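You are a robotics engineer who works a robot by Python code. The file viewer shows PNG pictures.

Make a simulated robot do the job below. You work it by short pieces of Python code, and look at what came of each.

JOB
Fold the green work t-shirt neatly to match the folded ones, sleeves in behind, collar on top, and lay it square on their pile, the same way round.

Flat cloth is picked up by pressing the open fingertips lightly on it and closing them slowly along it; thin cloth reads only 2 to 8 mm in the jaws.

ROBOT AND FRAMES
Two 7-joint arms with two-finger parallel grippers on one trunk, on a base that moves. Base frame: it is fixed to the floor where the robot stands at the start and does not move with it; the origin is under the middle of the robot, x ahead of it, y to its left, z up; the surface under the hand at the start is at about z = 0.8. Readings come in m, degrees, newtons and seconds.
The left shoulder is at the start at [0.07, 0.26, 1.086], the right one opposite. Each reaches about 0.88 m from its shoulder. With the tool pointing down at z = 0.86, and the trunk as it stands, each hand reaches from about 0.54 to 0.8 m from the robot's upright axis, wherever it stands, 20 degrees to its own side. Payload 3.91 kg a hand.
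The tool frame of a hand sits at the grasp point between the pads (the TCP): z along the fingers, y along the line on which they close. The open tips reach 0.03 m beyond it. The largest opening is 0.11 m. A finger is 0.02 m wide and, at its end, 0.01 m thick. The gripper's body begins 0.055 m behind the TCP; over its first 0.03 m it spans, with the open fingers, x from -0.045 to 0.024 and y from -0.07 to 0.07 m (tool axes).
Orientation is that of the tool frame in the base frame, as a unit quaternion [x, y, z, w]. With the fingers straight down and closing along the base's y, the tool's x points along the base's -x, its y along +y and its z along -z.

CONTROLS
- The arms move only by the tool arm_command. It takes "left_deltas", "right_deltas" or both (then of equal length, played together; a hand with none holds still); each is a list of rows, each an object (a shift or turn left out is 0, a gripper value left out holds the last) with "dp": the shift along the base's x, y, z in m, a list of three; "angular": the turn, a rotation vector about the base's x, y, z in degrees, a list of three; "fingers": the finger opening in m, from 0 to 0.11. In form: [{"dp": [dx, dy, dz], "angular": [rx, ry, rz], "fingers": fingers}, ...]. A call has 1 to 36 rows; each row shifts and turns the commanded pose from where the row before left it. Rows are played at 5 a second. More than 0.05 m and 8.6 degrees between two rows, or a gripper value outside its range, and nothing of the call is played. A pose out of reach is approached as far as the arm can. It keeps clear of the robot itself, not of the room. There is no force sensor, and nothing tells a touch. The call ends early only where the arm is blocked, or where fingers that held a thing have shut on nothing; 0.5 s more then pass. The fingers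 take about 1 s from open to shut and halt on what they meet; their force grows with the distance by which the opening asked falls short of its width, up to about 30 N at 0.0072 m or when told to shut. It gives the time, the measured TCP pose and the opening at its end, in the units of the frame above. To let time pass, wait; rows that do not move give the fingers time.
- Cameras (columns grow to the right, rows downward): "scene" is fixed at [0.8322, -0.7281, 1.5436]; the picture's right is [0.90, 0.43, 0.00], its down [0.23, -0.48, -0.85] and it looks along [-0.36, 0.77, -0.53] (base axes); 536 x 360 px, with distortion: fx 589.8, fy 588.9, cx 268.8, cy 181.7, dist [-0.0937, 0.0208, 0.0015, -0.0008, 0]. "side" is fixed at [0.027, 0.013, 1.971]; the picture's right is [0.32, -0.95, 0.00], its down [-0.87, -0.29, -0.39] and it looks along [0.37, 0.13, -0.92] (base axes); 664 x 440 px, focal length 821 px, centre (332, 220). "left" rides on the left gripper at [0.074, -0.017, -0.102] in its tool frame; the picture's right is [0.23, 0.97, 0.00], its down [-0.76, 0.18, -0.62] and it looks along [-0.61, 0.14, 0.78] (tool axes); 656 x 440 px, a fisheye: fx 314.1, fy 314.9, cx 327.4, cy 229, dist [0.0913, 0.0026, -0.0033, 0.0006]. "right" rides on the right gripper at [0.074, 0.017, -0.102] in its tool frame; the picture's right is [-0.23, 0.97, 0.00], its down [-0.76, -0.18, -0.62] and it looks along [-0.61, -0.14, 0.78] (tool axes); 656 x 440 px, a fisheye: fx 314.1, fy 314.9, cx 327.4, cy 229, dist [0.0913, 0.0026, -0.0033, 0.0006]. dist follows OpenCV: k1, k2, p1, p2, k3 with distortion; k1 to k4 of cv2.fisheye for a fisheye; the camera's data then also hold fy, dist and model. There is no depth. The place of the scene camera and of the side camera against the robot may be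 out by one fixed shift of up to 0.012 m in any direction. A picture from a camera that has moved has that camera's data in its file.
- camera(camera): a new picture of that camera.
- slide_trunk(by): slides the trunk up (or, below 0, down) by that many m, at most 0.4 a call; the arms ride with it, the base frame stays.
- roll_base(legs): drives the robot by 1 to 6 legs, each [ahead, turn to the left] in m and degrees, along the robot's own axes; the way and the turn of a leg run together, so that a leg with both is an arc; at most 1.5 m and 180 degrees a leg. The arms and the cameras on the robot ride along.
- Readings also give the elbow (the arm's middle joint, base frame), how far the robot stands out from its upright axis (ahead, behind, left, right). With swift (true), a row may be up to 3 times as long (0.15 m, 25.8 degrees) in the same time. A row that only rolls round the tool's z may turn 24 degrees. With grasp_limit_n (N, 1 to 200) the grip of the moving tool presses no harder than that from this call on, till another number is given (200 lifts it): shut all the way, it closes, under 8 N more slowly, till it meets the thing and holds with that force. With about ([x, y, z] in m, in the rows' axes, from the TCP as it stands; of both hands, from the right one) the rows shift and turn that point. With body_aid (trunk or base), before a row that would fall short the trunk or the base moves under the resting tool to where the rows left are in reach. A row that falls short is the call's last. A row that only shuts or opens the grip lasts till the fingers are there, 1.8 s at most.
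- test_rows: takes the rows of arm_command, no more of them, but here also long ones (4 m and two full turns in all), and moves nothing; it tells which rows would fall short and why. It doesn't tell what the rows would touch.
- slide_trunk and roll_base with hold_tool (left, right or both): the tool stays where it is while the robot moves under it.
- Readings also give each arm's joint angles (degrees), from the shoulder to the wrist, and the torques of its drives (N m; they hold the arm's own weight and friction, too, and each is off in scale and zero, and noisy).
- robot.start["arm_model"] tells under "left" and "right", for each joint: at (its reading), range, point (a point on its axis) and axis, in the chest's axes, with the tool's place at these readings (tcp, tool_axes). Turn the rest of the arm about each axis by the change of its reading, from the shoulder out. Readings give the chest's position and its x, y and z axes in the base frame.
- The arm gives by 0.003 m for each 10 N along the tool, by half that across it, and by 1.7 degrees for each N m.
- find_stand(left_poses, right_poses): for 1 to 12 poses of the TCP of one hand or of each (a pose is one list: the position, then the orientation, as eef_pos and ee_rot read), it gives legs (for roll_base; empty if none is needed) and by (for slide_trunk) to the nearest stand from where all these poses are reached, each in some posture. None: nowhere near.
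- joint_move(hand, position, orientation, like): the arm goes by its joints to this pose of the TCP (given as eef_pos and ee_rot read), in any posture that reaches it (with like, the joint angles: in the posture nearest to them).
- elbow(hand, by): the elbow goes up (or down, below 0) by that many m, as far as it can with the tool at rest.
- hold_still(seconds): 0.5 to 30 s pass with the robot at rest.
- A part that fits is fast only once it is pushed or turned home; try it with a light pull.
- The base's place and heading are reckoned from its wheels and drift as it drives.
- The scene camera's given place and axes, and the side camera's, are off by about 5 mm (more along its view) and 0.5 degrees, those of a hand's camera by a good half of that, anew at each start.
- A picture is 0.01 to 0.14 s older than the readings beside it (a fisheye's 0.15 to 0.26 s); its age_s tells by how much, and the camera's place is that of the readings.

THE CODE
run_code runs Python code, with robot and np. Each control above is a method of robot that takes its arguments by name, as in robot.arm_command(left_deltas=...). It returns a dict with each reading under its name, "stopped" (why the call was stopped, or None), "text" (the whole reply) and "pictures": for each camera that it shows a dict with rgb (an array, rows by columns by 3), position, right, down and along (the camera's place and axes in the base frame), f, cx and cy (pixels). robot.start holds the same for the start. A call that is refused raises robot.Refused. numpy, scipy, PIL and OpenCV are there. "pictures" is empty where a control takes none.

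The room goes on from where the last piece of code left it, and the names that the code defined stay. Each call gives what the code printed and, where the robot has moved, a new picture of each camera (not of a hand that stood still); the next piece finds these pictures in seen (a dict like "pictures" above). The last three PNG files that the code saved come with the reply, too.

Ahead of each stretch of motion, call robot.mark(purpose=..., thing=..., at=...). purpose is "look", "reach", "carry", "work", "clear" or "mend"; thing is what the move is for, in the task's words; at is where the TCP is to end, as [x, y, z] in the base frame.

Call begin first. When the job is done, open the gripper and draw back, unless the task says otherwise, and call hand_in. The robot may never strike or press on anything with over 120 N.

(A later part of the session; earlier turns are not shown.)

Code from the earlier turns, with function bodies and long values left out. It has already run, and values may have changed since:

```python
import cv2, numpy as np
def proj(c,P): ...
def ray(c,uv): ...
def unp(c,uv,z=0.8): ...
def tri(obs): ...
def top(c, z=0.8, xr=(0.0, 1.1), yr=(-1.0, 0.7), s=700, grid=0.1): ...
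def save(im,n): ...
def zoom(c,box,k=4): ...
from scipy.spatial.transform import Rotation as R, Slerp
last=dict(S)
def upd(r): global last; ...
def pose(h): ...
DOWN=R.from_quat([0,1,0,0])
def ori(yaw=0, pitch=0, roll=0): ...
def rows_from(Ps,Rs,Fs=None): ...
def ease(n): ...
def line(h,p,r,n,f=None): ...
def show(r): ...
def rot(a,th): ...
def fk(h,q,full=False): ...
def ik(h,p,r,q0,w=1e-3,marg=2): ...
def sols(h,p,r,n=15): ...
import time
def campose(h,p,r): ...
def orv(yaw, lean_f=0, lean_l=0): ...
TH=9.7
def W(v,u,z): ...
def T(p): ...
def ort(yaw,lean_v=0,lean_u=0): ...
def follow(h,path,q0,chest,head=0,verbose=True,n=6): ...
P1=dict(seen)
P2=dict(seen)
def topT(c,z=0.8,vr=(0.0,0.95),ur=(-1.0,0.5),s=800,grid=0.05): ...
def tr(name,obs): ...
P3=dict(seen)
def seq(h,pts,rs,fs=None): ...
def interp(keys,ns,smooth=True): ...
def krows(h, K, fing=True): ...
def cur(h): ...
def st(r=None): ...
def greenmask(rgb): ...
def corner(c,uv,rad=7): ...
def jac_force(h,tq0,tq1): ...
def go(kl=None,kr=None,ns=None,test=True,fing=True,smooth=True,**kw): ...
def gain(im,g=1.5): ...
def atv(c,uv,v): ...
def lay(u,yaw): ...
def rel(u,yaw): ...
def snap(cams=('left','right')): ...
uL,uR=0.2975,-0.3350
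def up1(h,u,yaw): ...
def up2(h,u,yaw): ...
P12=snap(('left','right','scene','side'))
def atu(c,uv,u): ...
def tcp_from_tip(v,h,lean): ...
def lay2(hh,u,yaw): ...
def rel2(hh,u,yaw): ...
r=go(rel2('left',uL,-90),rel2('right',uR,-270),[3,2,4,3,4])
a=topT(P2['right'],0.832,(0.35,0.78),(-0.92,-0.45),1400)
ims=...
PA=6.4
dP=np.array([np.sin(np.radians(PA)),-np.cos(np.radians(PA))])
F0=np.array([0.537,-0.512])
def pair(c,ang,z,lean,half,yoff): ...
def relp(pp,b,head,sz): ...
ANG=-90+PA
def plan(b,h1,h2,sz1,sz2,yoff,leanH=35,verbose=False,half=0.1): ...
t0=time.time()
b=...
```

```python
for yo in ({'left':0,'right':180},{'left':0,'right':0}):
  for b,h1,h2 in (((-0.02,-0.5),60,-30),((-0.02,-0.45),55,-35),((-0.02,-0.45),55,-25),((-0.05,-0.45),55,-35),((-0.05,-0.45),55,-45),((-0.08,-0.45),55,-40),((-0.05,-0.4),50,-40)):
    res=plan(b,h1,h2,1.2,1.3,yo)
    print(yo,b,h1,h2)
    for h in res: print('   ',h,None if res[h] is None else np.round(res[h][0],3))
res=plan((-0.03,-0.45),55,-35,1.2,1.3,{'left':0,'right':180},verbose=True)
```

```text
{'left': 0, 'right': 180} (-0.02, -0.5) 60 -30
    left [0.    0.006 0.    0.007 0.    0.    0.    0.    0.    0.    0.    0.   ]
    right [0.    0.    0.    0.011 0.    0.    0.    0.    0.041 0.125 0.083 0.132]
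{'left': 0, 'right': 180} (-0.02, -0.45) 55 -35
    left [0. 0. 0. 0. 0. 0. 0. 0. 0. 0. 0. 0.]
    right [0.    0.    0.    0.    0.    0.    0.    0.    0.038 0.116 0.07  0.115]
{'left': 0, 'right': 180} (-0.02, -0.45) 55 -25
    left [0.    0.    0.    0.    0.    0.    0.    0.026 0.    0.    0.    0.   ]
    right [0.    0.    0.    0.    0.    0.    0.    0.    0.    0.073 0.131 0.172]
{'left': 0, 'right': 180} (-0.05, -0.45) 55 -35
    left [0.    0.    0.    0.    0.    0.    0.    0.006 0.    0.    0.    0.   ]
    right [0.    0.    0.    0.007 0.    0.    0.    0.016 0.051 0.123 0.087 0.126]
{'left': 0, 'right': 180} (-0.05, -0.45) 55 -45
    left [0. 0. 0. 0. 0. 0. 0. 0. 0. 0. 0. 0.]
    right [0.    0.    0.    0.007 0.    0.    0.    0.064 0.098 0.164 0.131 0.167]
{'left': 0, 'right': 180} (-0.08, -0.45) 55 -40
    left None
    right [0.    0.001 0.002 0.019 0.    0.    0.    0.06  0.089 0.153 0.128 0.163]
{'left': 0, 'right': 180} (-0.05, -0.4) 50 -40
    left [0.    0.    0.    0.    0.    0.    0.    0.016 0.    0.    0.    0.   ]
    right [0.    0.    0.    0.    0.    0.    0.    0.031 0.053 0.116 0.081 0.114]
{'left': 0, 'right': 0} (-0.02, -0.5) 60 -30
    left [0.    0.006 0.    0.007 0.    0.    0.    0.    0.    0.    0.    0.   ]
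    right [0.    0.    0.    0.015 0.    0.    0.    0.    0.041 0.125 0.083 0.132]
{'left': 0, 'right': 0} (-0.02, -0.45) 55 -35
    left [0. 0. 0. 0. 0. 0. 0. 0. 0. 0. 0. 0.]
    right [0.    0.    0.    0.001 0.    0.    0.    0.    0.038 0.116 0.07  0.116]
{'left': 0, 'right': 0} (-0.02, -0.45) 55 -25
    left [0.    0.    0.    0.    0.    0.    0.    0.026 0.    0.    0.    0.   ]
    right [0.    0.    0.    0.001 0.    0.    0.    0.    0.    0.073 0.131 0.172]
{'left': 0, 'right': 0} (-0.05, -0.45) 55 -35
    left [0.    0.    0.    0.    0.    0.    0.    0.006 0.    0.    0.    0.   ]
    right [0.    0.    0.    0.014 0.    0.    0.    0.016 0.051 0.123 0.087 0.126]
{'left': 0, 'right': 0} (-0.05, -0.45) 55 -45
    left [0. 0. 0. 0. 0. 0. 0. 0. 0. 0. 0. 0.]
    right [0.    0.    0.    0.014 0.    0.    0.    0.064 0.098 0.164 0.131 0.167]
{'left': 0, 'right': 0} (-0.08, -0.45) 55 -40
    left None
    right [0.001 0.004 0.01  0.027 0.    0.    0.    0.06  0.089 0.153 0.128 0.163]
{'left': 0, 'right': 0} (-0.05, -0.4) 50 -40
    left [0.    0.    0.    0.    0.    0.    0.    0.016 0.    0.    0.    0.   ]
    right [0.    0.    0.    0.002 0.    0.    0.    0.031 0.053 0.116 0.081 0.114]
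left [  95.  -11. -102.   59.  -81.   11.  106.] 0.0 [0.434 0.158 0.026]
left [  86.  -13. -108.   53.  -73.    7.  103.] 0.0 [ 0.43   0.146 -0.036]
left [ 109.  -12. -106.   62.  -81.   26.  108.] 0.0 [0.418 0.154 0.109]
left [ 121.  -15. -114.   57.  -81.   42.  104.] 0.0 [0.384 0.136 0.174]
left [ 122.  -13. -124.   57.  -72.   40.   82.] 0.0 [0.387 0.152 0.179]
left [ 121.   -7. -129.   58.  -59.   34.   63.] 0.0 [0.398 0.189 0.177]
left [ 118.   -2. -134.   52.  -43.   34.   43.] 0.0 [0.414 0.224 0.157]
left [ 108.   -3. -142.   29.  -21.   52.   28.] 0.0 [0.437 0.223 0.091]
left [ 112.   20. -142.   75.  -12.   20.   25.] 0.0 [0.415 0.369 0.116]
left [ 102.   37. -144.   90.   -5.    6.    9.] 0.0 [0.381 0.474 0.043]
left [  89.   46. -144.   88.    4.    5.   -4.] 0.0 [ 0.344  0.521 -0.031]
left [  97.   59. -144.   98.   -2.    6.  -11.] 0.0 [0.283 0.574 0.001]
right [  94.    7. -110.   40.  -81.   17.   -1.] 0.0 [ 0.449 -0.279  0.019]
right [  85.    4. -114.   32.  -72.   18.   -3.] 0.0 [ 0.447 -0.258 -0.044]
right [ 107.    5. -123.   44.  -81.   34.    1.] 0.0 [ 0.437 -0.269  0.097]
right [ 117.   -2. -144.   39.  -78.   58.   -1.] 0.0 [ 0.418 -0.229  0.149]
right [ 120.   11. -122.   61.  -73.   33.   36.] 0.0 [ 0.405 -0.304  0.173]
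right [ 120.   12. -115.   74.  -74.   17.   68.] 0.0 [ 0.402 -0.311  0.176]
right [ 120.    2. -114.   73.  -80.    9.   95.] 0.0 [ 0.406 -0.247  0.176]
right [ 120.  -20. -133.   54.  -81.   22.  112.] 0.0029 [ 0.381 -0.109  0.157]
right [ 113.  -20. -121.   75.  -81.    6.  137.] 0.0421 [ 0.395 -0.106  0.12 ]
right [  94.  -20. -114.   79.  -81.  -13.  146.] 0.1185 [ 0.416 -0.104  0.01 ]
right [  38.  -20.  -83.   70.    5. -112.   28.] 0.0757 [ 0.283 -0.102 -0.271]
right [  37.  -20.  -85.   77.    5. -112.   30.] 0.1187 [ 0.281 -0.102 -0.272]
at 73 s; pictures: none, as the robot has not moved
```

```python
import itertools
def lay_keys(b,h2,sz,leanH,leanE,yoff,half=0.1):
    ks=[]
    for s,z,t in ((0.37,1.19,0),(0.33,1.14,0.1),(0.24,1.05,0.3),(0.12,0.94,0.65),(0.035,0.85,1),(0.0,0.89,1)):
        ks.append(relp(pair(F0+s*dP,ANG,z,leanH+(leanE-leanH)*t,half,yoff),b,h2,sz))
    return ks
def evalk(h,ks,q0):
    q=np.array(q0,float); es=[]
    for k in ks:
        q,e=ik(h,*k[h],q,w=1e-3,marg=2); es.append(e)
        if e>0.03: return 1
    return max(es)
out=[]; t0=time.time(); yo={'left':0,'right':180}
for bv,bu,h2,sz,lH,lE in itertools.product((-0.08,-0.04,0.0),(-0.3,-0.35,-0.4,-0.45,-0.5,-0.55),(-10,-20,-30,-40),(1.25,1.35),(30,45),(20,)):
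    ks=lay_keys((bv,bu),h2,sz,lH,lE,yo)
    eL=evalk('left',ks,[108,0,-140,40,-20,45,28])
    if eL>0.03: continue
    eR=evalk('right',ks,[120,-10,-130,55,-80,22,112])
    out.append((round(max(eL,eR),4),round(eL,4),round(eR,4),bv,bu,h2,sz,lH,lE))
out.sort(); print(time.time()-t0)
for o in out[:25]: print(o)
```

```text
9.365942001342773
(np.float64(0.0253), np.float64(0.0253), np.float64(0.013), 0.0, -0.3, -40, 1.35, 45, 20)
(np.float64(0.0287), np.float64(0.0287), np.float64(0.0279), 0.0, -0.5, -10, 1.35, 45, 20)
(1, np.float64(0.0), 1, -0.08, -0.55, -40, 1.25, 30, 20)
(1, np.float64(0.0), 1, -0.08, -0.55, -40, 1.25, 45, 20)
(1, np.float64(0.0), 1, -0.08, -0.55, -40, 1.35, 30, 20)
(1, np.float64(0.0), 1, -0.08, -0.55, -40, 1.35, 45, 20)
(1, np.float64(0.0), 1, -0.08, -0.55, -30, 1.25, 45, 20)
(1, np.float64(0.0), 1, -0.08, -0.55, -30, 1.35, 45, 20)
(1, np.float64(0.0), 1, -0.08, -0.5, -40, 1.25, 45, 20)
(1, np.float64(0.0), 1, -0.08, -0.5, -40, 1.35, 30, 20)
(1, np.float64(0.0), 1, -0.08, -0.5, -40, 1.35, 45, 20)
(1, np.float64(0.0), 1, -0.08, -0.5, -30, 1.25, 45, 20)
(1, np.float64(0.0), 1, -0.08, -0.5, -30, 1.35, 45, 20)
(1, np.float64(0.0), 1, -0.08, -0.45, -40, 1.25, 45, 20)
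(1, np.float64(0.0), 1, -0.08, -0.45, -40, 1.35, 45, 20)
(1, np.float64(0.0), 1, -0.04, -0.55, -40, 1.25, 30, 20)
(1, np.float64(0.0), 1, -0.04, -0.55, -40, 1.25, 45, 20)
(1, np.float64(0.0), 1, -0.04, -0.55, -40, 1.35, 30, 20)
(1, np.float64(0.0), 1, -0.04, -0.55, -40, 1.35, 45, 20)
(1, np.float64(0.0), 1, -0.04, -0.55, -30, 1.25, 30, 20)
(1, np.float64(0.0), 1, -0.04, -0.55, -30, 1.25, 45, 20)
(1, np.float64(0.0), 1, -0.04, -0.55, -30, 1.35, 30, 20)
(1, np.float64(0.0), 1, -0.04, -0.55, -30, 1.35, 45, 20)
(1, np.float64(0.0), 1, -0.04, -0.55, -20, 1.25, 45, 20)
(1, np.float64(0.0), 1, -0.04, -0.55, -20, 1.35, 45, 20)
at 73 s; pictures: none, as the robot has not moved
```

```python
save(gain(zoom(P12['scene'],(0,120,200,360),4),1.8),'a.png')
save(gain(zoom(P12['right'],(440,60,656,320),4),1.5),'b.png')
save(gain(zoom(P12['left'],(0,40,220,340),3),1.8),'c.png')
print(last['stands out'])
```

```text
[0.61, 0.28, 0.52, 0.56]
at 73 s; pictures: a.png, b.png, c.png
```

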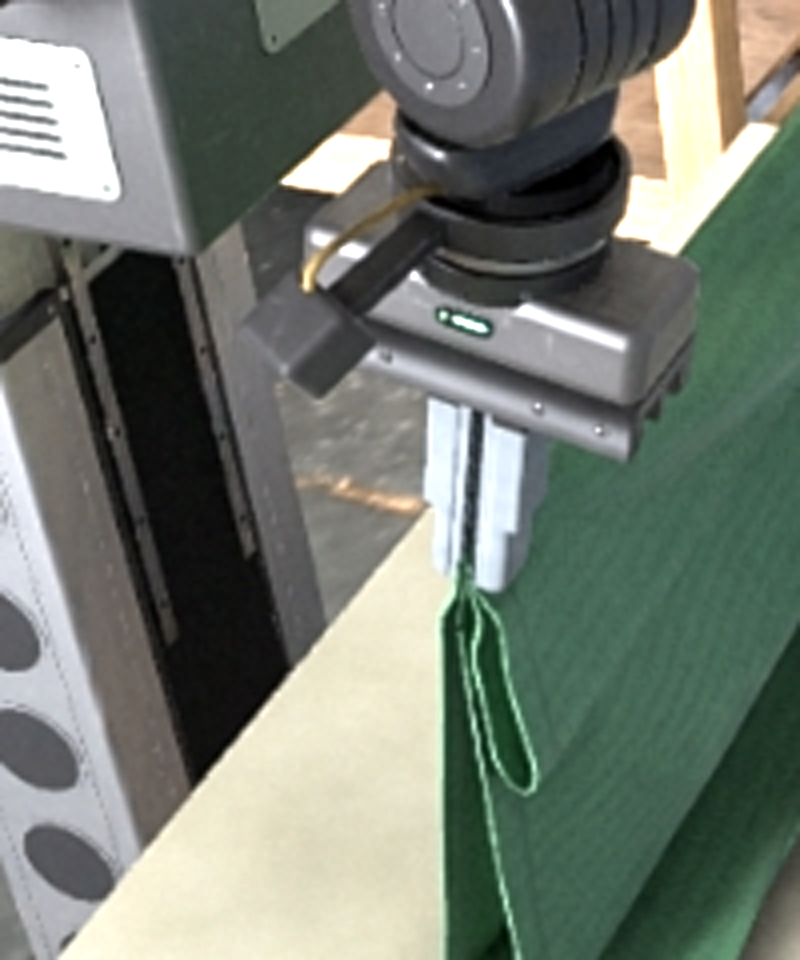

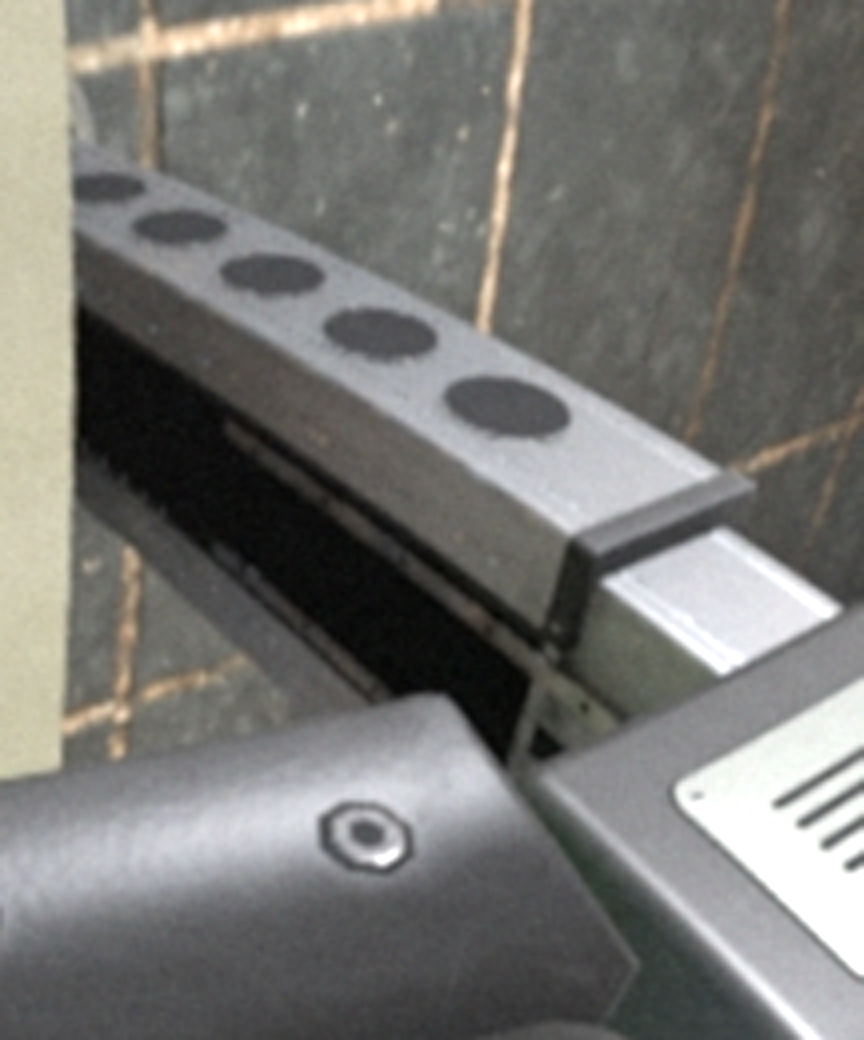

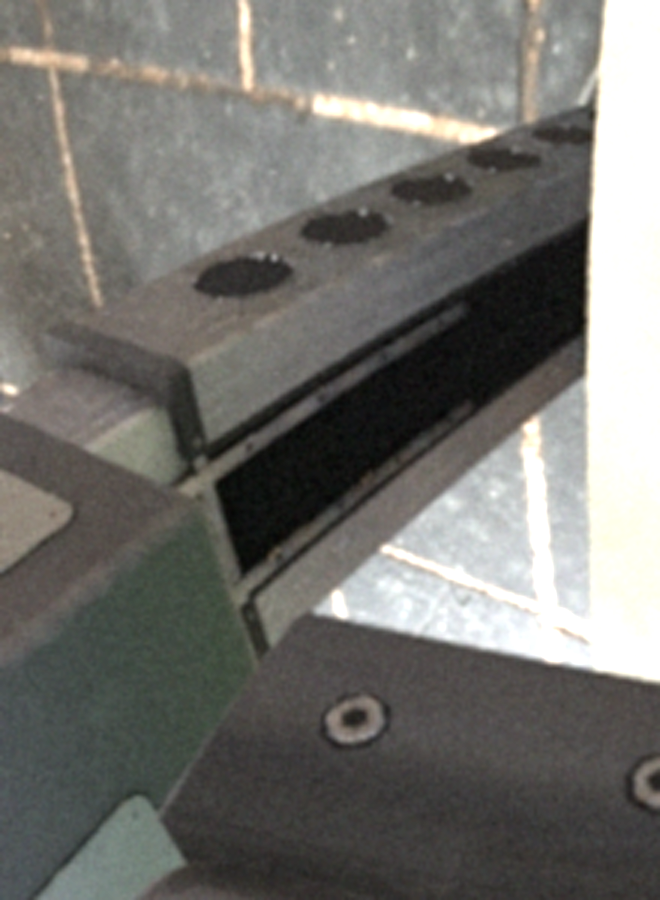

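```python
tr('column front right',[(P12['scene'],(0.5,210.5)),(P12['right'],(440+580/4,60+540/4))])
tr('chest bottom front right',[(P12['scene'],(48,183)),(P12['right'],(440+540/4,60+770/4))])
def pick_keys(b,h1,sz1,sz2,yoff,half=0.1):
    c0=(0.425,-0.015)
    return [relp(pair(c0,90,z,0,half,yoff),b,h1,s) for z,s in ((0.9,sz1),(0.805,sz1),(1.0,sz1),(1.19,sz2))]
out=[]
for bv,bu,h1 in itertools.product((-0.08,-0.12,-0.16),(0.02,-0.05,-0.1,-0.15,-0.2,-0.3),(0,10,20,30,40,50)):
    ks=pick_keys((bv,bu),h1,1.206,1.33,yo)
    eL=evalk('left',ks,[100,10,-120,90,-70,10,140]); eR=evalk('right',ks,[100,10,-120,60,-70,10,0])
    if max(eL,eR)<0.003:
        qL=ik('left',*ks[1]['left'],[100,10,-120,90,-70,10,140])[0]; qR=ik('right',*ks[1]['right'],[100,10,-120,60,-70,10,0])[0]
        print(bv,bu,h1,qL.round(0),qR.round(0))
```

```text
column front right [-0.011 -0.131  0.92 ] T [-0.033 -0.127  0.92 ] [0.002 0.002]
chest bottom front right [ 0.166 -0.161  1.043] T [ 0.136 -0.186  1.043] [0.004 0.004]
-0.08 -0.1 30 [  84.  -21. -106.   79.  -76.   -3.  160.] [  92.   24. -119.   85.  -63.    5.    1.]
-0.08 -0.15 30 [  90.  -16. -113.   86.  -67.    1.  161.] [  91.   16. -118.   75.  -64.    8.    1.]
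-0.08 -0.2 30 [  90.   -9. -114.   89.  -66.    1.  158.] [  90.    8. -118.   63.  -65.   12.   -2.]
-0.08 -0.2 40 [  90.  -21. -115.   76.  -66.    6.  148.] [  92.   25. -118.   80.  -64.    6.    6.]
-0.08 -0.3 40 [  92.  -10. -118.   78.  -63.    7.  139.] [  89.    7. -119.   52.  -65.   17.   -1.]
-0.08 -0.3 50 [ 79. -21. -96.  55. -82.  -7. 116.] [  91.   25. -117.   71.  -65.    9.    8.]
-0.12 -0.05 20 [  88.  -21. -112.   75.  -68.    4.  167.] [  92.   13. -121.   67.  -62.   13.  -13.]
-0.12 -0.1 20 [  89.  -13. -113.   82.  -68.    2.  166.] [  90.    4. -122.   56.  -62.   18.  -14.]
-0.12 -0.15 20 [  90.   -6. -113.   87.  -67.    1.  163.] [  89.   -6. -129.   42.  -61.   27.  -14.]
-0.12 -0.15 30 [  90.  -19. -115.   74.  -66.    6.  154.] [  91.   14. -120.   64.  -63.   13.   -7.]
-0.12 -0.2 30 [  90.  -13. -115.   77.  -65.    6.  151.] [  89.    5. -123.   50.  -63.   20.  -10.]
-0.12 -0.3 40 [  91.  -17. -121.   64.  -62.   15.  134.] [  88.    2. -129.   38.  -62.   29.   -7.]
-0.16 0.02 10 [  86.  -21. -111.   64.  -71.    5.  166.] [  90.   -1. -134.   43.  -56.   31.  -26.]
-0.16 -0.1 20 [  89.  -17. -115.   70.  -67.    8.  158.] [  89.   -2. -134.   40.  -58.   32.  -19.]
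-0.16 -0.2 30 [  90.  -18. -119.   63.  -64.   13.  144.] [  89.   -2. -139.   35.  -56.   37.  -11.]
at 73 s; pictures: none, as the robot has not moved
```

```python
def lk(b,h,sz,lst,half=0.1): return [relp(pair(F0+s*dP,ANG,z,l,half,yo),b,h,sz) for s,z,l in lst]
qL0=[108,0,-140,40,-20,45,28]; qR0=[120,-5,-125,55,-78,22,112]
def ev2(ks,qL=qL0,qR=qR0): return max(evalk('left',ks,qL),evalk('right',ks,qR))
for b in ((-0.04,-0.40),(-0.04,-0.44),(-0.02,-0.42),(-0.06,-0.42),(-0.02,-0.46)):
    print('base',b)
    print('  pick',[(h1,s2) for h1 in (40,45,50,55,60) for s2 in (1.3,1.38) if ev2(pick_keys(b,h1,1.206,s2,yo),[100,10,-120,90,-70,10,140],[100,10,-120,60,-70,10,0])<0.002])
    for sz in (1.3,1.38):
        for lH in (35,45):
            print('  sz',sz,'lean',lH,'hang',[h for h in range(-45,-10,5) if ev2(lk(b,h,sz,[(0.37,1.19,lH),(0.33,1.14,lH)]))<0.002],
               'mid',[[h for h in range(-45,20,5) if ev2(lk(b,h,sz,[(s,0.833+s-0.02,l)]))<0.002] for s,l in ((0.25,lH-10),)])
        print('     end',[(l,[h for h in range(-30,25,5) if ev2(lk(b,h,sz,[(0.12,0.94,l),(0.035,0.85,l),(0.0,0.89,l)]))<0.002]) for l in (20,30)])
```

```text
base (-0.04, -0.4)
  pick [(45, 1.38), (50, 1.3), (50, 1.38), (55, 1.3), (55, 1.38)]
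  sz 1.3 lean 35 hang [] mid [[-35, -30]]
  sz 1.3 lean 45 hang [] mid [[-30, -25]]
     end [(20, []), (30, [])]
  sz 1.38 lean 35 hang [] mid [[-35, -30]]
  sz 1.38 lean 45 hang [] mid [[-30, -25]]
     end [(20, [-25, -20]), (30, [-20])]
base (-0.04, -0.44)
  pick [(50, 1.38), (55, 1.3), (55, 1.38)]
  sz 1.3 lean 35 hang [] mid [[-30, -25]]
  sz 1.3 lean 45 hang [-30] mid [[-25, -20]]
     end [(20, []), (30, [])]
  sz 1.38 lean 35 hang [] mid [[-30, -25]]
  sz 1.38 lean 45 hang [] mid [[-25, -20]]
     end [(20, [-20]), (30, [])]
base (-0.02, -0.42)
  pick [(45, 1.38), (50, 1.3), (50, 1.38), (55, 1.3), (55, 1.38), (60, 1.3), (60, 1.38)]
  sz 1.3 lean 35 hang [] mid [[-35, -30, -25]]
  sz 1.3 lean 45 hang [-30] mid [[-30, -25, -20]]
     end [(20, [-15, -10]), (30, [])]
  sz 1.38 lean 35 hang [-35] mid [[-35, -30, -25]]
  sz 1.38 lean 45 hang [-30] mid [[-30, -25, -20]]
     end [(20, [-25]), (30, [-20])]
base (-0.06, -0.42)
  pick [(50, 1.38), (55, 1.38)]
  sz 1.3 lean 35 hang [] mid [[-30]]
  sz 1.3 lean 45 hang [] mid [[-25]]
     end [(20, []), (30, [])]
  sz 1.38 lean 35 hang [] mid [[-30]]
  sz 1.38 lean 45 hang [] mid [[-25]]
     end [(20, []), (30, [])]
base (-0.02, -0.46)
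  pick [(55, 1.3), (55, 1.38), (60, 1.3), (60, 1.38)]
  sz 1.3 lean 35 hang [-30] mid [[-30, -25, -20]]
  sz 1.3 lean 45 hang [-25] mid [[-25, -20, -15]]
     end [(20, []), (30, [])]
  sz 1.38 lean 35 hang [-35, -30] mid [[-30, -25, -20]]
  sz 1.38 lean 45 hang [-25] mid [[-25, -20, -15]]
     end [(20, [-20]), (30, [])]
at 73 s; pictures: none, as the robot has not moved
```

```python
def feas(h,b,hd,sz,s,z,leans=range(0,61,5),half=0.1):
    ok=[]; q=np.array(qL0 if h=='left' else [110,0,-125,70,-70,10,120],float)
    for l in leans:
        k=relp(pair(F0+s*dP,ANG,z,l,half,yo),b,hd,sz)[h]
        q2,e=ik(h,*k,q,w=3e-4,marg=2)
        if e<0.0015: ok.append(l); q=q2
    return (min(ok),max(ok)) if ok else None
pts=[(0.37,1.19),(0.24,1.05),(0.12,0.94),(0.035,0.85),(0.0,0.89)]
t0=time.time()
for b in ((-0.02,-0.42),(0.0,-0.38),(0.0,-0.44),(0.02,-0.36)):
  for hd in (-20,-27,-34):
    for sz in (1.33,1.41):
        print(b,hd,sz,'L',[feas('left',b,hd,sz,*p) for p in pts],'R',[feas('right',b,hd,sz,*p) for p in pts])
print(time.time()-t0)
```

```text
(-0.02, -0.42) -20 1.33 L [None, (30, 60), (10, 60), (0, 60), (0, 60)] R [(0, 55), (0, 45), (0, 30), (0, 15), (0, 10)]
(-0.02, -0.42) -20 1.41 L [None, (35, 60), (15, 60), (10, 60), (0, 60)] R [(0, 50), (0, 45), (0, 30), (0, 40), (0, 35)]
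(-0.02, -0.42) -27 1.33 L [(55, 60), (20, 60), (0, 60), (0, 60), (0, 60)] R [(0, 55), (0, 40), (0, 20), (0, 5), (0, 0)]
(-0.02, -0.42) -27 1.41 L [(55, 60), (25, 60), (5, 60), (0, 60), (0, 60)] R [(0, 55), (0, 40), (0, 60), (0, 20), (0, 0)]
(-0.02, -0.42) -34 1.33 L [(40, 60), (10, 60), (0, 60), (0, 60), (0, 60)] R [(0, 50), (0, 30), (0, 10), None, None]
(-0.02, -0.42) -34 1.41 L [(40, 60), (15, 60), (0, 60), (0, 60), (0, 60)] R [(0, 50), (0, 25), (0, 40), None, None]
(0.0, -0.38) -20 1.33 L [None, (35, 60), (10, 60), (5, 60), (0, 60)] R [(0, 55), (0, 50), (0, 35), (0, 25), (0, 20)]
(0.0, -0.38) -20 1.41 L [None, (40, 60), (20, 60), (15, 60), (0, 60)] R [(0, 50), (0, 50), (0, 35), (0, 50), (0, 50)]
(0.0, -0.38) -27 1.33 L [(60, 60), (25, 60), (5, 60), (0, 60), (0, 60)] R [(0, 55), (0, 45), (0, 30), (0, 15), (0, 10)]
(0.0, -0.38) -27 1.41 L [None, (25, 60), (10, 60), (5, 60), (0, 60)] R [(0, 55), (0, 45), (0, 30), (0, 40), (0, 35)]
(0.0, -0.38) -34 1.33 L [(45, 60), (15, 60), (0, 60), (0, 60), (0, 60)] R [(0, 60), (0, 35), (0, 20), (0, 35), (0, 0)]
(0.0, -0.38) -34 1.41 L [(45, 60), (20, 60), (0, 60), (0, 60), (0, 60)] R [(0, 60), (0, 35), (0, 60), (0, 25), (15, 15)]
(0.0, -0.44) -20 1.33 L [(55, 60), (20, 60), (5, 60), (0, 60), (0, 60)] R [(0, 55), (0, 45), (0, 25), (0, 15), (0, 10)]
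(0.0, -0.44) -20 1.41 L [(60, 60), (25, 60), (10, 60), (5, 60), (0, 60)] R [(0, 50), (0, 45), (0, 25), (0, 40), (0, 35)]
(0.0, -0.44) -27 1.33 L [(40, 60), (15, 60), (0, 60), (0, 60), (0, 60)] R [(0, 55), (0, 35), (0, 20), (0, 5), (0, 0)]
(0.0, -0.44) -27 1.41 L [(40, 60), (15, 60), (0, 60), (0, 60), (0, 60)] R [(0, 55), (0, 35), (0, 20), (0, 20), (0, 0)]
(0.0, -0.44) -34 1.33 L [(30, 60), (5, 60), (0, 60), (0, 60), (0, 60)] R [(0, 50), (0, 30), (0, 10), None, None]
(0.0, -0.44) -34 1.41 L [(30, 60), (5, 60), (0, 60), (0, 60), (0, 60)] R [(0, 50), (0, 25), (0, 40), None, None]
(0.02, -0.36) -20 1.33 L [None, (35, 60), (10, 60), (5, 60), (0, 60)] R [(0, 50), (0, 50), (0, 40), (0, 25), (0, 20)]
(0.02, -0.36) -20 1.41 L [None, (40, 60), (20, 60), (10, 60), (0, 60)] R [(0, 50), (0, 50), (0, 40), (0, 60), (0, 20)]
(0.02, -0.36) -27 1.33 L [(60, 60), (25, 60), (5, 60), (0, 60), (0, 60)] R [(0, 55), (0, 50), (0, 30), (0, 20), (0, 15)]
(0.02, -0.36) -27 1.41 L [None, (25, 60), (10, 60), (5, 60), (0, 60)] R [(0, 55), (0, 50), (0, 30), (0, 50), (0, 50)]
(0.02, -0.36) -34 1.33 L [(45, 60), (15, 60), (0, 60), (0, 60), (0, 60)] R [(0, 60), (0, 40), (0, 25), (0, 50), (0, 5)]
(0.02, -0.36) -34 1.41 L [(45, 60), (20, 60), (0, 60), (0, 60), (0, 60)] R [(0, 60), (0, 40), (0, 25), (0, 35), (0, 35)]
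34.691888093948364
at 73 s; pictures: none, as the robot has not moved
```

```python
robot.mark(purpose="reach",thing="green work t-shirt, middle of the strip",at=W(0.525,-0.015,0.835).tolist())
r=upd(robot.roll_base(legs=[[-0.085,90],[-0.46,0],[0.06,-35]])); st(r)
def baseT():
    b=last['robot x, y, heading']; c=np.array(last['chest position']); return T(np.array([b[0],b[1],0]))[:2],b[2]-TH,T(c)
print(baseT())
```

```text
stopped stopped in leg 2: the robot was blocked (the scanner: something stands in the base's way); the commanded pose is now the measured one t 79.7
left T [-0.3327, 0.4974, 1.023] zdir [-0.005 -0.006 -1.   ] yaw -2.1 w 0.0603 q [117.5, 32.4, -121.7, 97.2, -71.6, 20.9, 61.8] tq [22.56, -2.45, 5.86, -2.62, -0.04, -0.04, -0.07]
right T [0.3014, 0.4746, 1.0232] zdir [ 0.002 -0.004 -1.   ] yaw 178.1 w 0.0596 q [118.4, 38.2, -124.0, 94.6, -73.0, 20.8, 52.4] tq [17.67, -3.19, 4.9, -1.72, -0.08, 0.03, 0.14]
base [-0.0513, -0.0739, 97.4] chest [-0.0548, -0.0729, 1.2053]
(array([-0.063, -0.064]), 87.7, array([-0.066, -0.063,  1.205]))
at 80 s; pictures: scene, right, left, side
```

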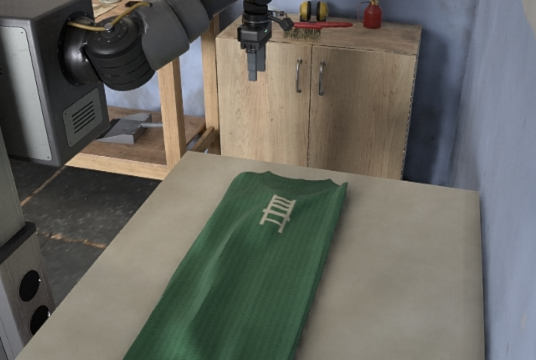

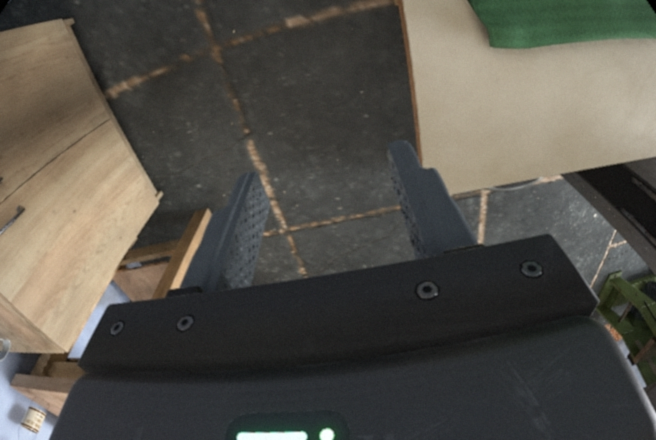

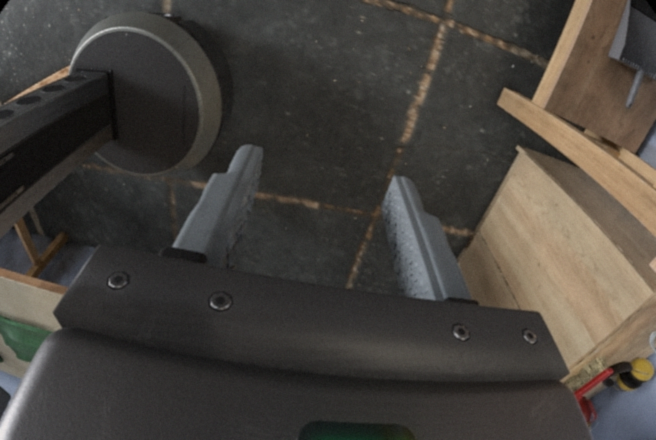

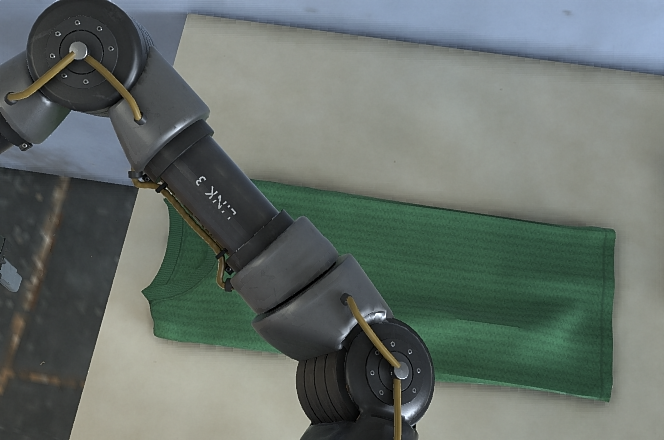

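```python
print(last['text'])
P15=snap(('left','right','scene','side'))
save(gain(zoom(P15['left'],(0,0,260,360),3),2.0),'a.png')
save(gain(topT(P15['left'],0.0,(-0.8,1.0),(-1.3,0.7),520,0.1),2.0),'b.png')
save(gain(topT(P15['right'],0.0,(-0.8,1.0),(-1.3,0.7),520,0.1),2.0),'c.png')
```

```text
t: 79.7
left_eef_pos: [-0.4117, 0.4342, 1.023]
left_ee_rot: [-0.066, 0.998, -0.003, -0.002]
left_gripper_width: 0.0603
left_joint angles: [117.5, 32.4, -121.7, 97.2, -71.6, 20.9, 61.8]
left_joint torques: [22.56, -2.45, 5.86, -2.62, -0.04, -0.04, -0.07]
left_elbow: [-0.54, 0.24, 1.345]
right_eef_pos: [0.2171, 0.5186, 1.0232]
right_ee_rot: [0.998, 0.068, 0.001, 0.002]
right_gripper_width: 0.0596
right_joint angles: [118.4, 38.2, -124.0, 94.6, -73.0, 20.8, 52.4]
right_joint torques: [17.67, -3.19, 4.9, -1.72, -0.08, 0.03, 0.14]
right_elbow: [0.369, 0.339, 1.339]
trunk travel left (down, up): [-0.715, 0.225]
robot x, y, heading: [-0.0513, -0.0739, 97.4]
stands out: [0.61, 0.28, 0.52, 0.56]
chest position: [-0.0548, -0.0729, 1.2053]
chest axes: [[-0.1301, 0.9915, -0.0002], [-0.9915, -0.1301, 0.0], [0.0, 0.0002, 1.0]]
stopped in leg 2: the robot was blocked (the scanner: something stands in the base's way); the commanded pose is now the measured one
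at 80 s; pictures: a.png, b.png, c.png
```

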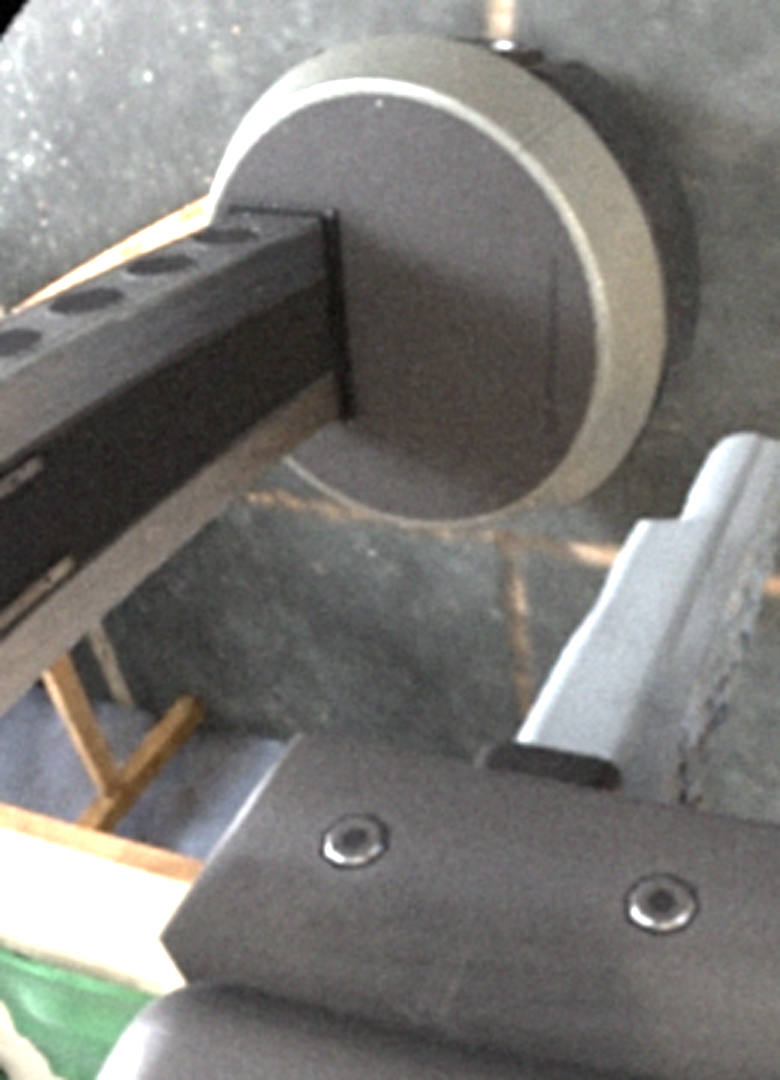

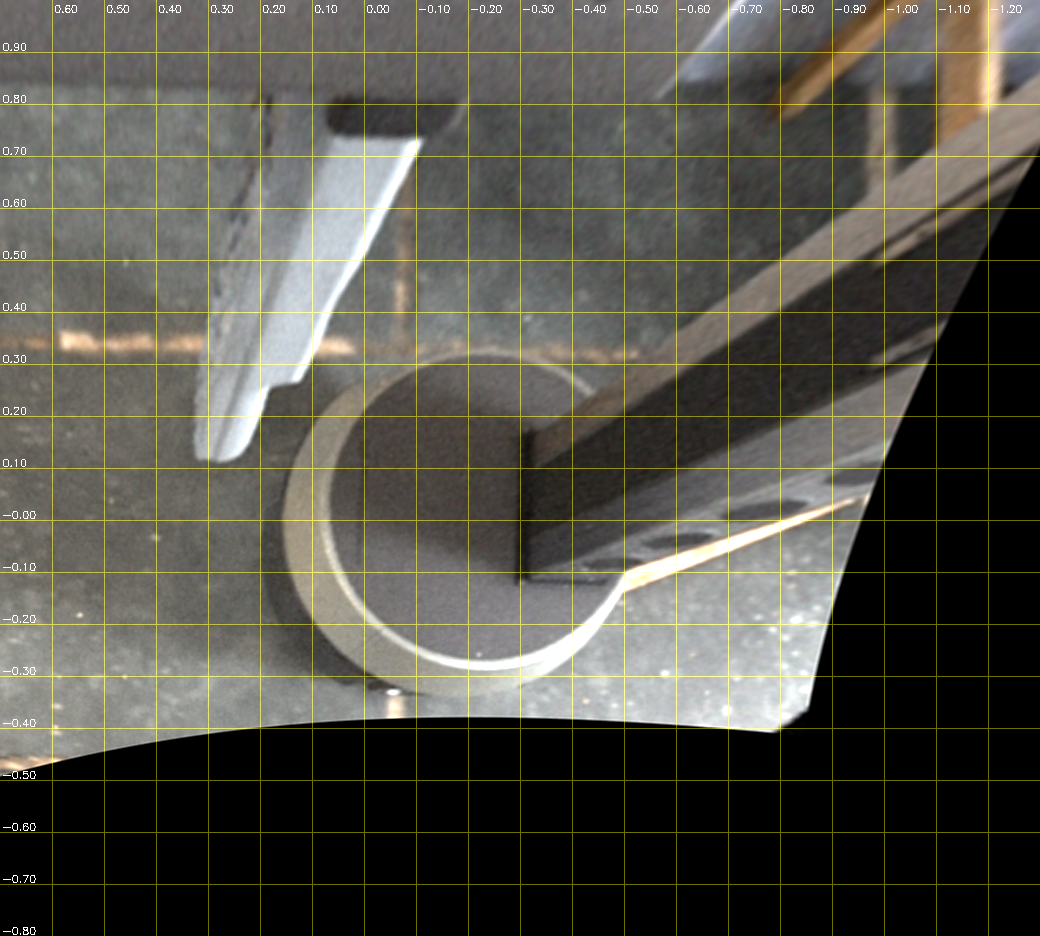

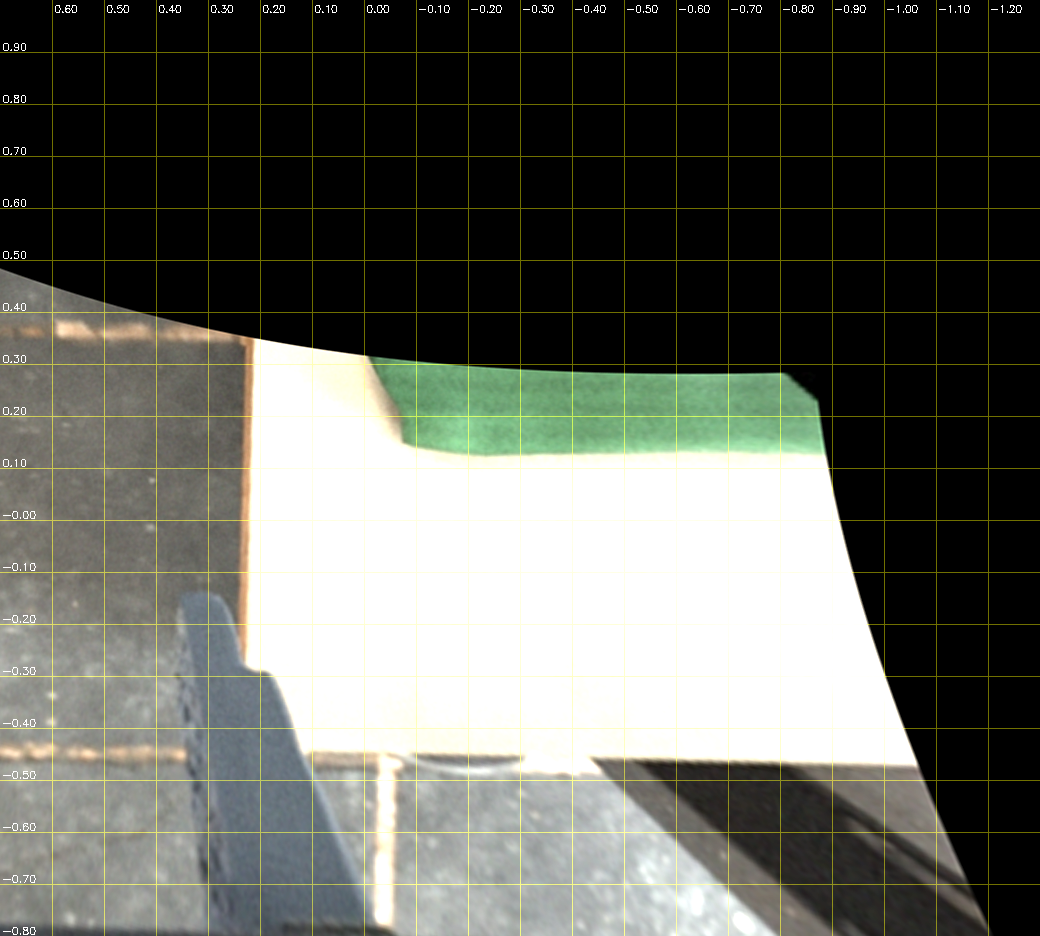

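```python
save(gain(zoom(P15['left'],(0,40,110,130),10),1.3),'a.png')
print(T(P15['left']['position']))
kl=[[*cur('left'),-2,0,0,0.06],[-0.55,0.36,1.06,-25,0,0,0.06],[-0.66,0.16,1.10,-50,0,0,0.06]]
print(robot.test_rows(left_deltas=krows('left',interp(kl,[7,7])))['text'])
c=campose('left',W(-0.66,0.16,1.10),ort(-50))
print(proj(c,[W(-0.13,-0.49,0),W(0.0,-0.6,0.4),W(0.2,-0.8,0),W(-0.3,-0.9,0)]))
```

```text
[-0.406  0.484  1.126]
left hand would fall short: row 8, 9, 10, 11, 12, 13, 14 (row 8: joint 3, 5 at its end (1 is at the shoulder); short by 0.018 m and 2.0 degrees; another posture of the arm reaches the last pose; with body_aid the robot looks for a place from which the rows are in reach)
[[285.552 217.617]
 [277.188 307.448]
 [283.773 281.16 ]
 [205.575 235.165]]
at 80 s; pictures: scene, side, a.png
```

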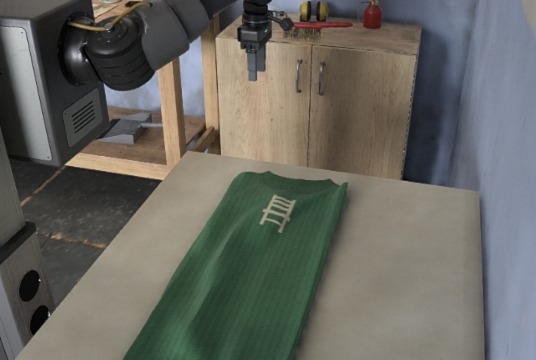

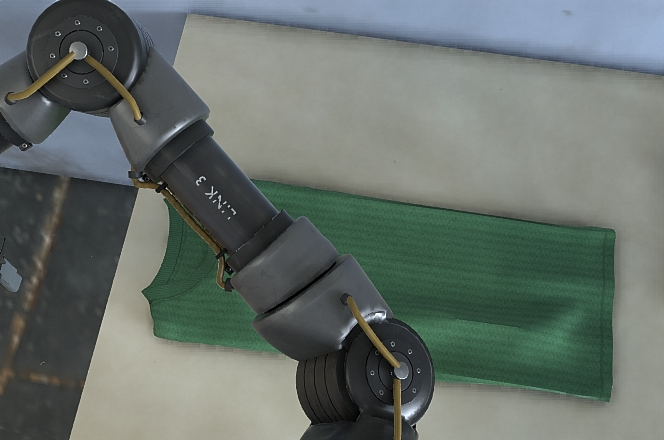

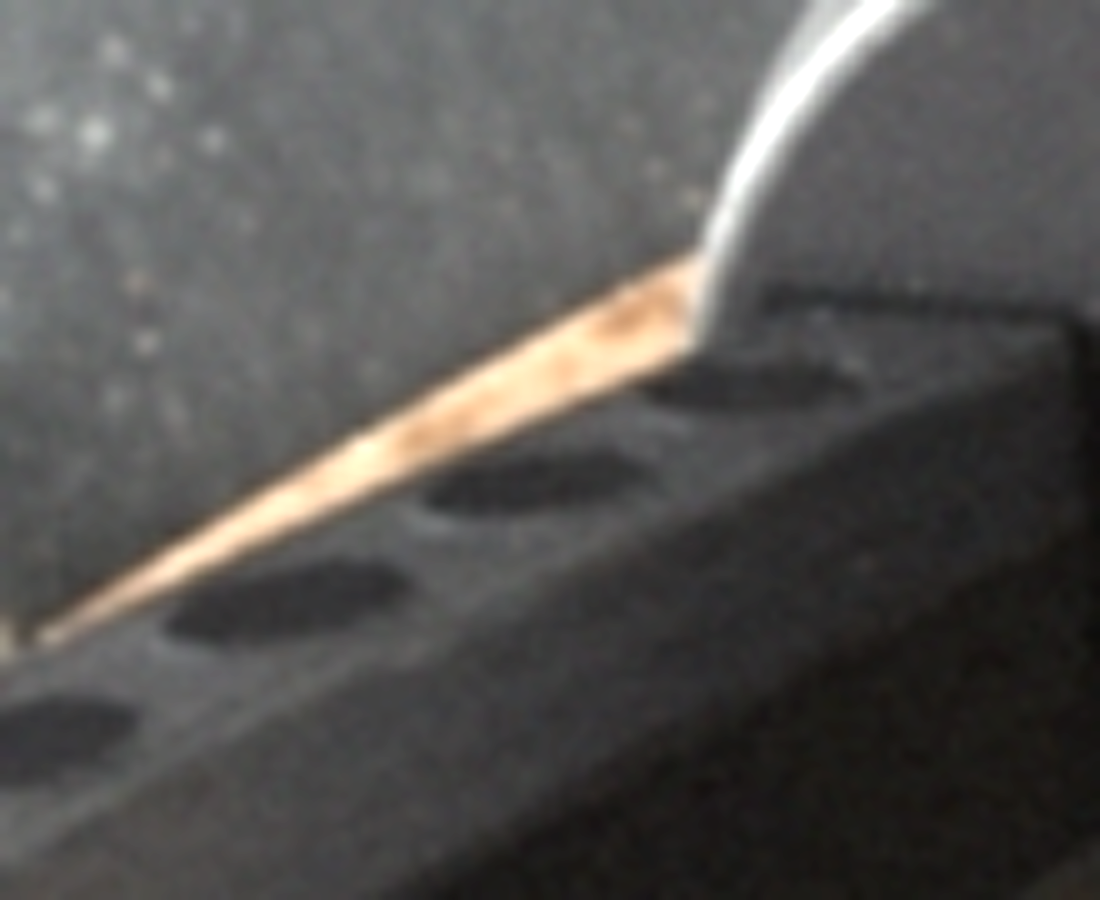

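```python
for tgt in ([-0.62,0.26,1.0,-48],[-0.60,0.30,1.0,-45],[-0.56,0.36,1.02,-42]):
    kl=[[*cur('left'),-2,0,0,0.06],[*tgt,0,0,0.06]]
    tx=robot.test_rows(left_deltas=krows('left',interp(kl,[10])))['text']; print(tgt,tx)
    if 'every row is in reach' in tx: break
robot.mark(purpose="look",thing="obstacle behind the base",at=W(*tgt[:3]).tolist())
r=go(kl,None,[10],fing=False)
P16=snap(('left',))
save(gain(zoom(P16['left'],(100,40,480,300),3),1.5),'a.png')
save(gain(topT(P16['left'],0.0,(-0.8,1.0),(-1.5,0.4),520,0.1),1.6),'b.png')
```

```text
[-0.62, 0.26, 1.0, -48] left hand would fall short: row 8, 9, 10 (row 8: joint 3, 5 at its end (1 is at the shoulder); short by 0.009 m and 1.0 degrees; another posture of the arm reaches the last pose; with body_aid the robot looks for a place from which the rows are in reach)
[-0.6, 0.3, 1.0, -45] left hand would fall short: row 9, 10 (row 9: joint 3, 5 at its end (1 is at the shoulder); short by 0.005 m and 1.0 degrees; another posture of the arm reaches the last pose; with body_aid the robot looks for a place from which the rows are in reach)
[-0.56, 0.36, 1.02, -42] every row is in reach
stopped None t 82.4
left T [-0.5597, 0.3596, 1.0197] zdir [ 0.001  0.002 -1.   ] yaw -42.1 w 0.0603 q [138.4, 70.0, -136.8, 113.4, -83.7, 13.5, -2.2] tq [11.63, -11.92, 6.89, -1.89, -0.02, -0.12, -0.06]
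right T [0.3018, 0.4749, 1.0227] zdir [ 0.002 -0.004 -1.   ] yaw 178.1 w 0.0596 q [118.4, 38.2, -124.0, 94.6, -73.0, 20.8, 52.4] tq [16.86, -3.31, 4.94, -1.44, -0.14, 0.07, 0.14]
base [-0.0513, -0.0739, 97.4] chest [-0.0545, -0.0723, 1.2052]
at 82 s; pictures: scene, left, side, a.png, b.png
```

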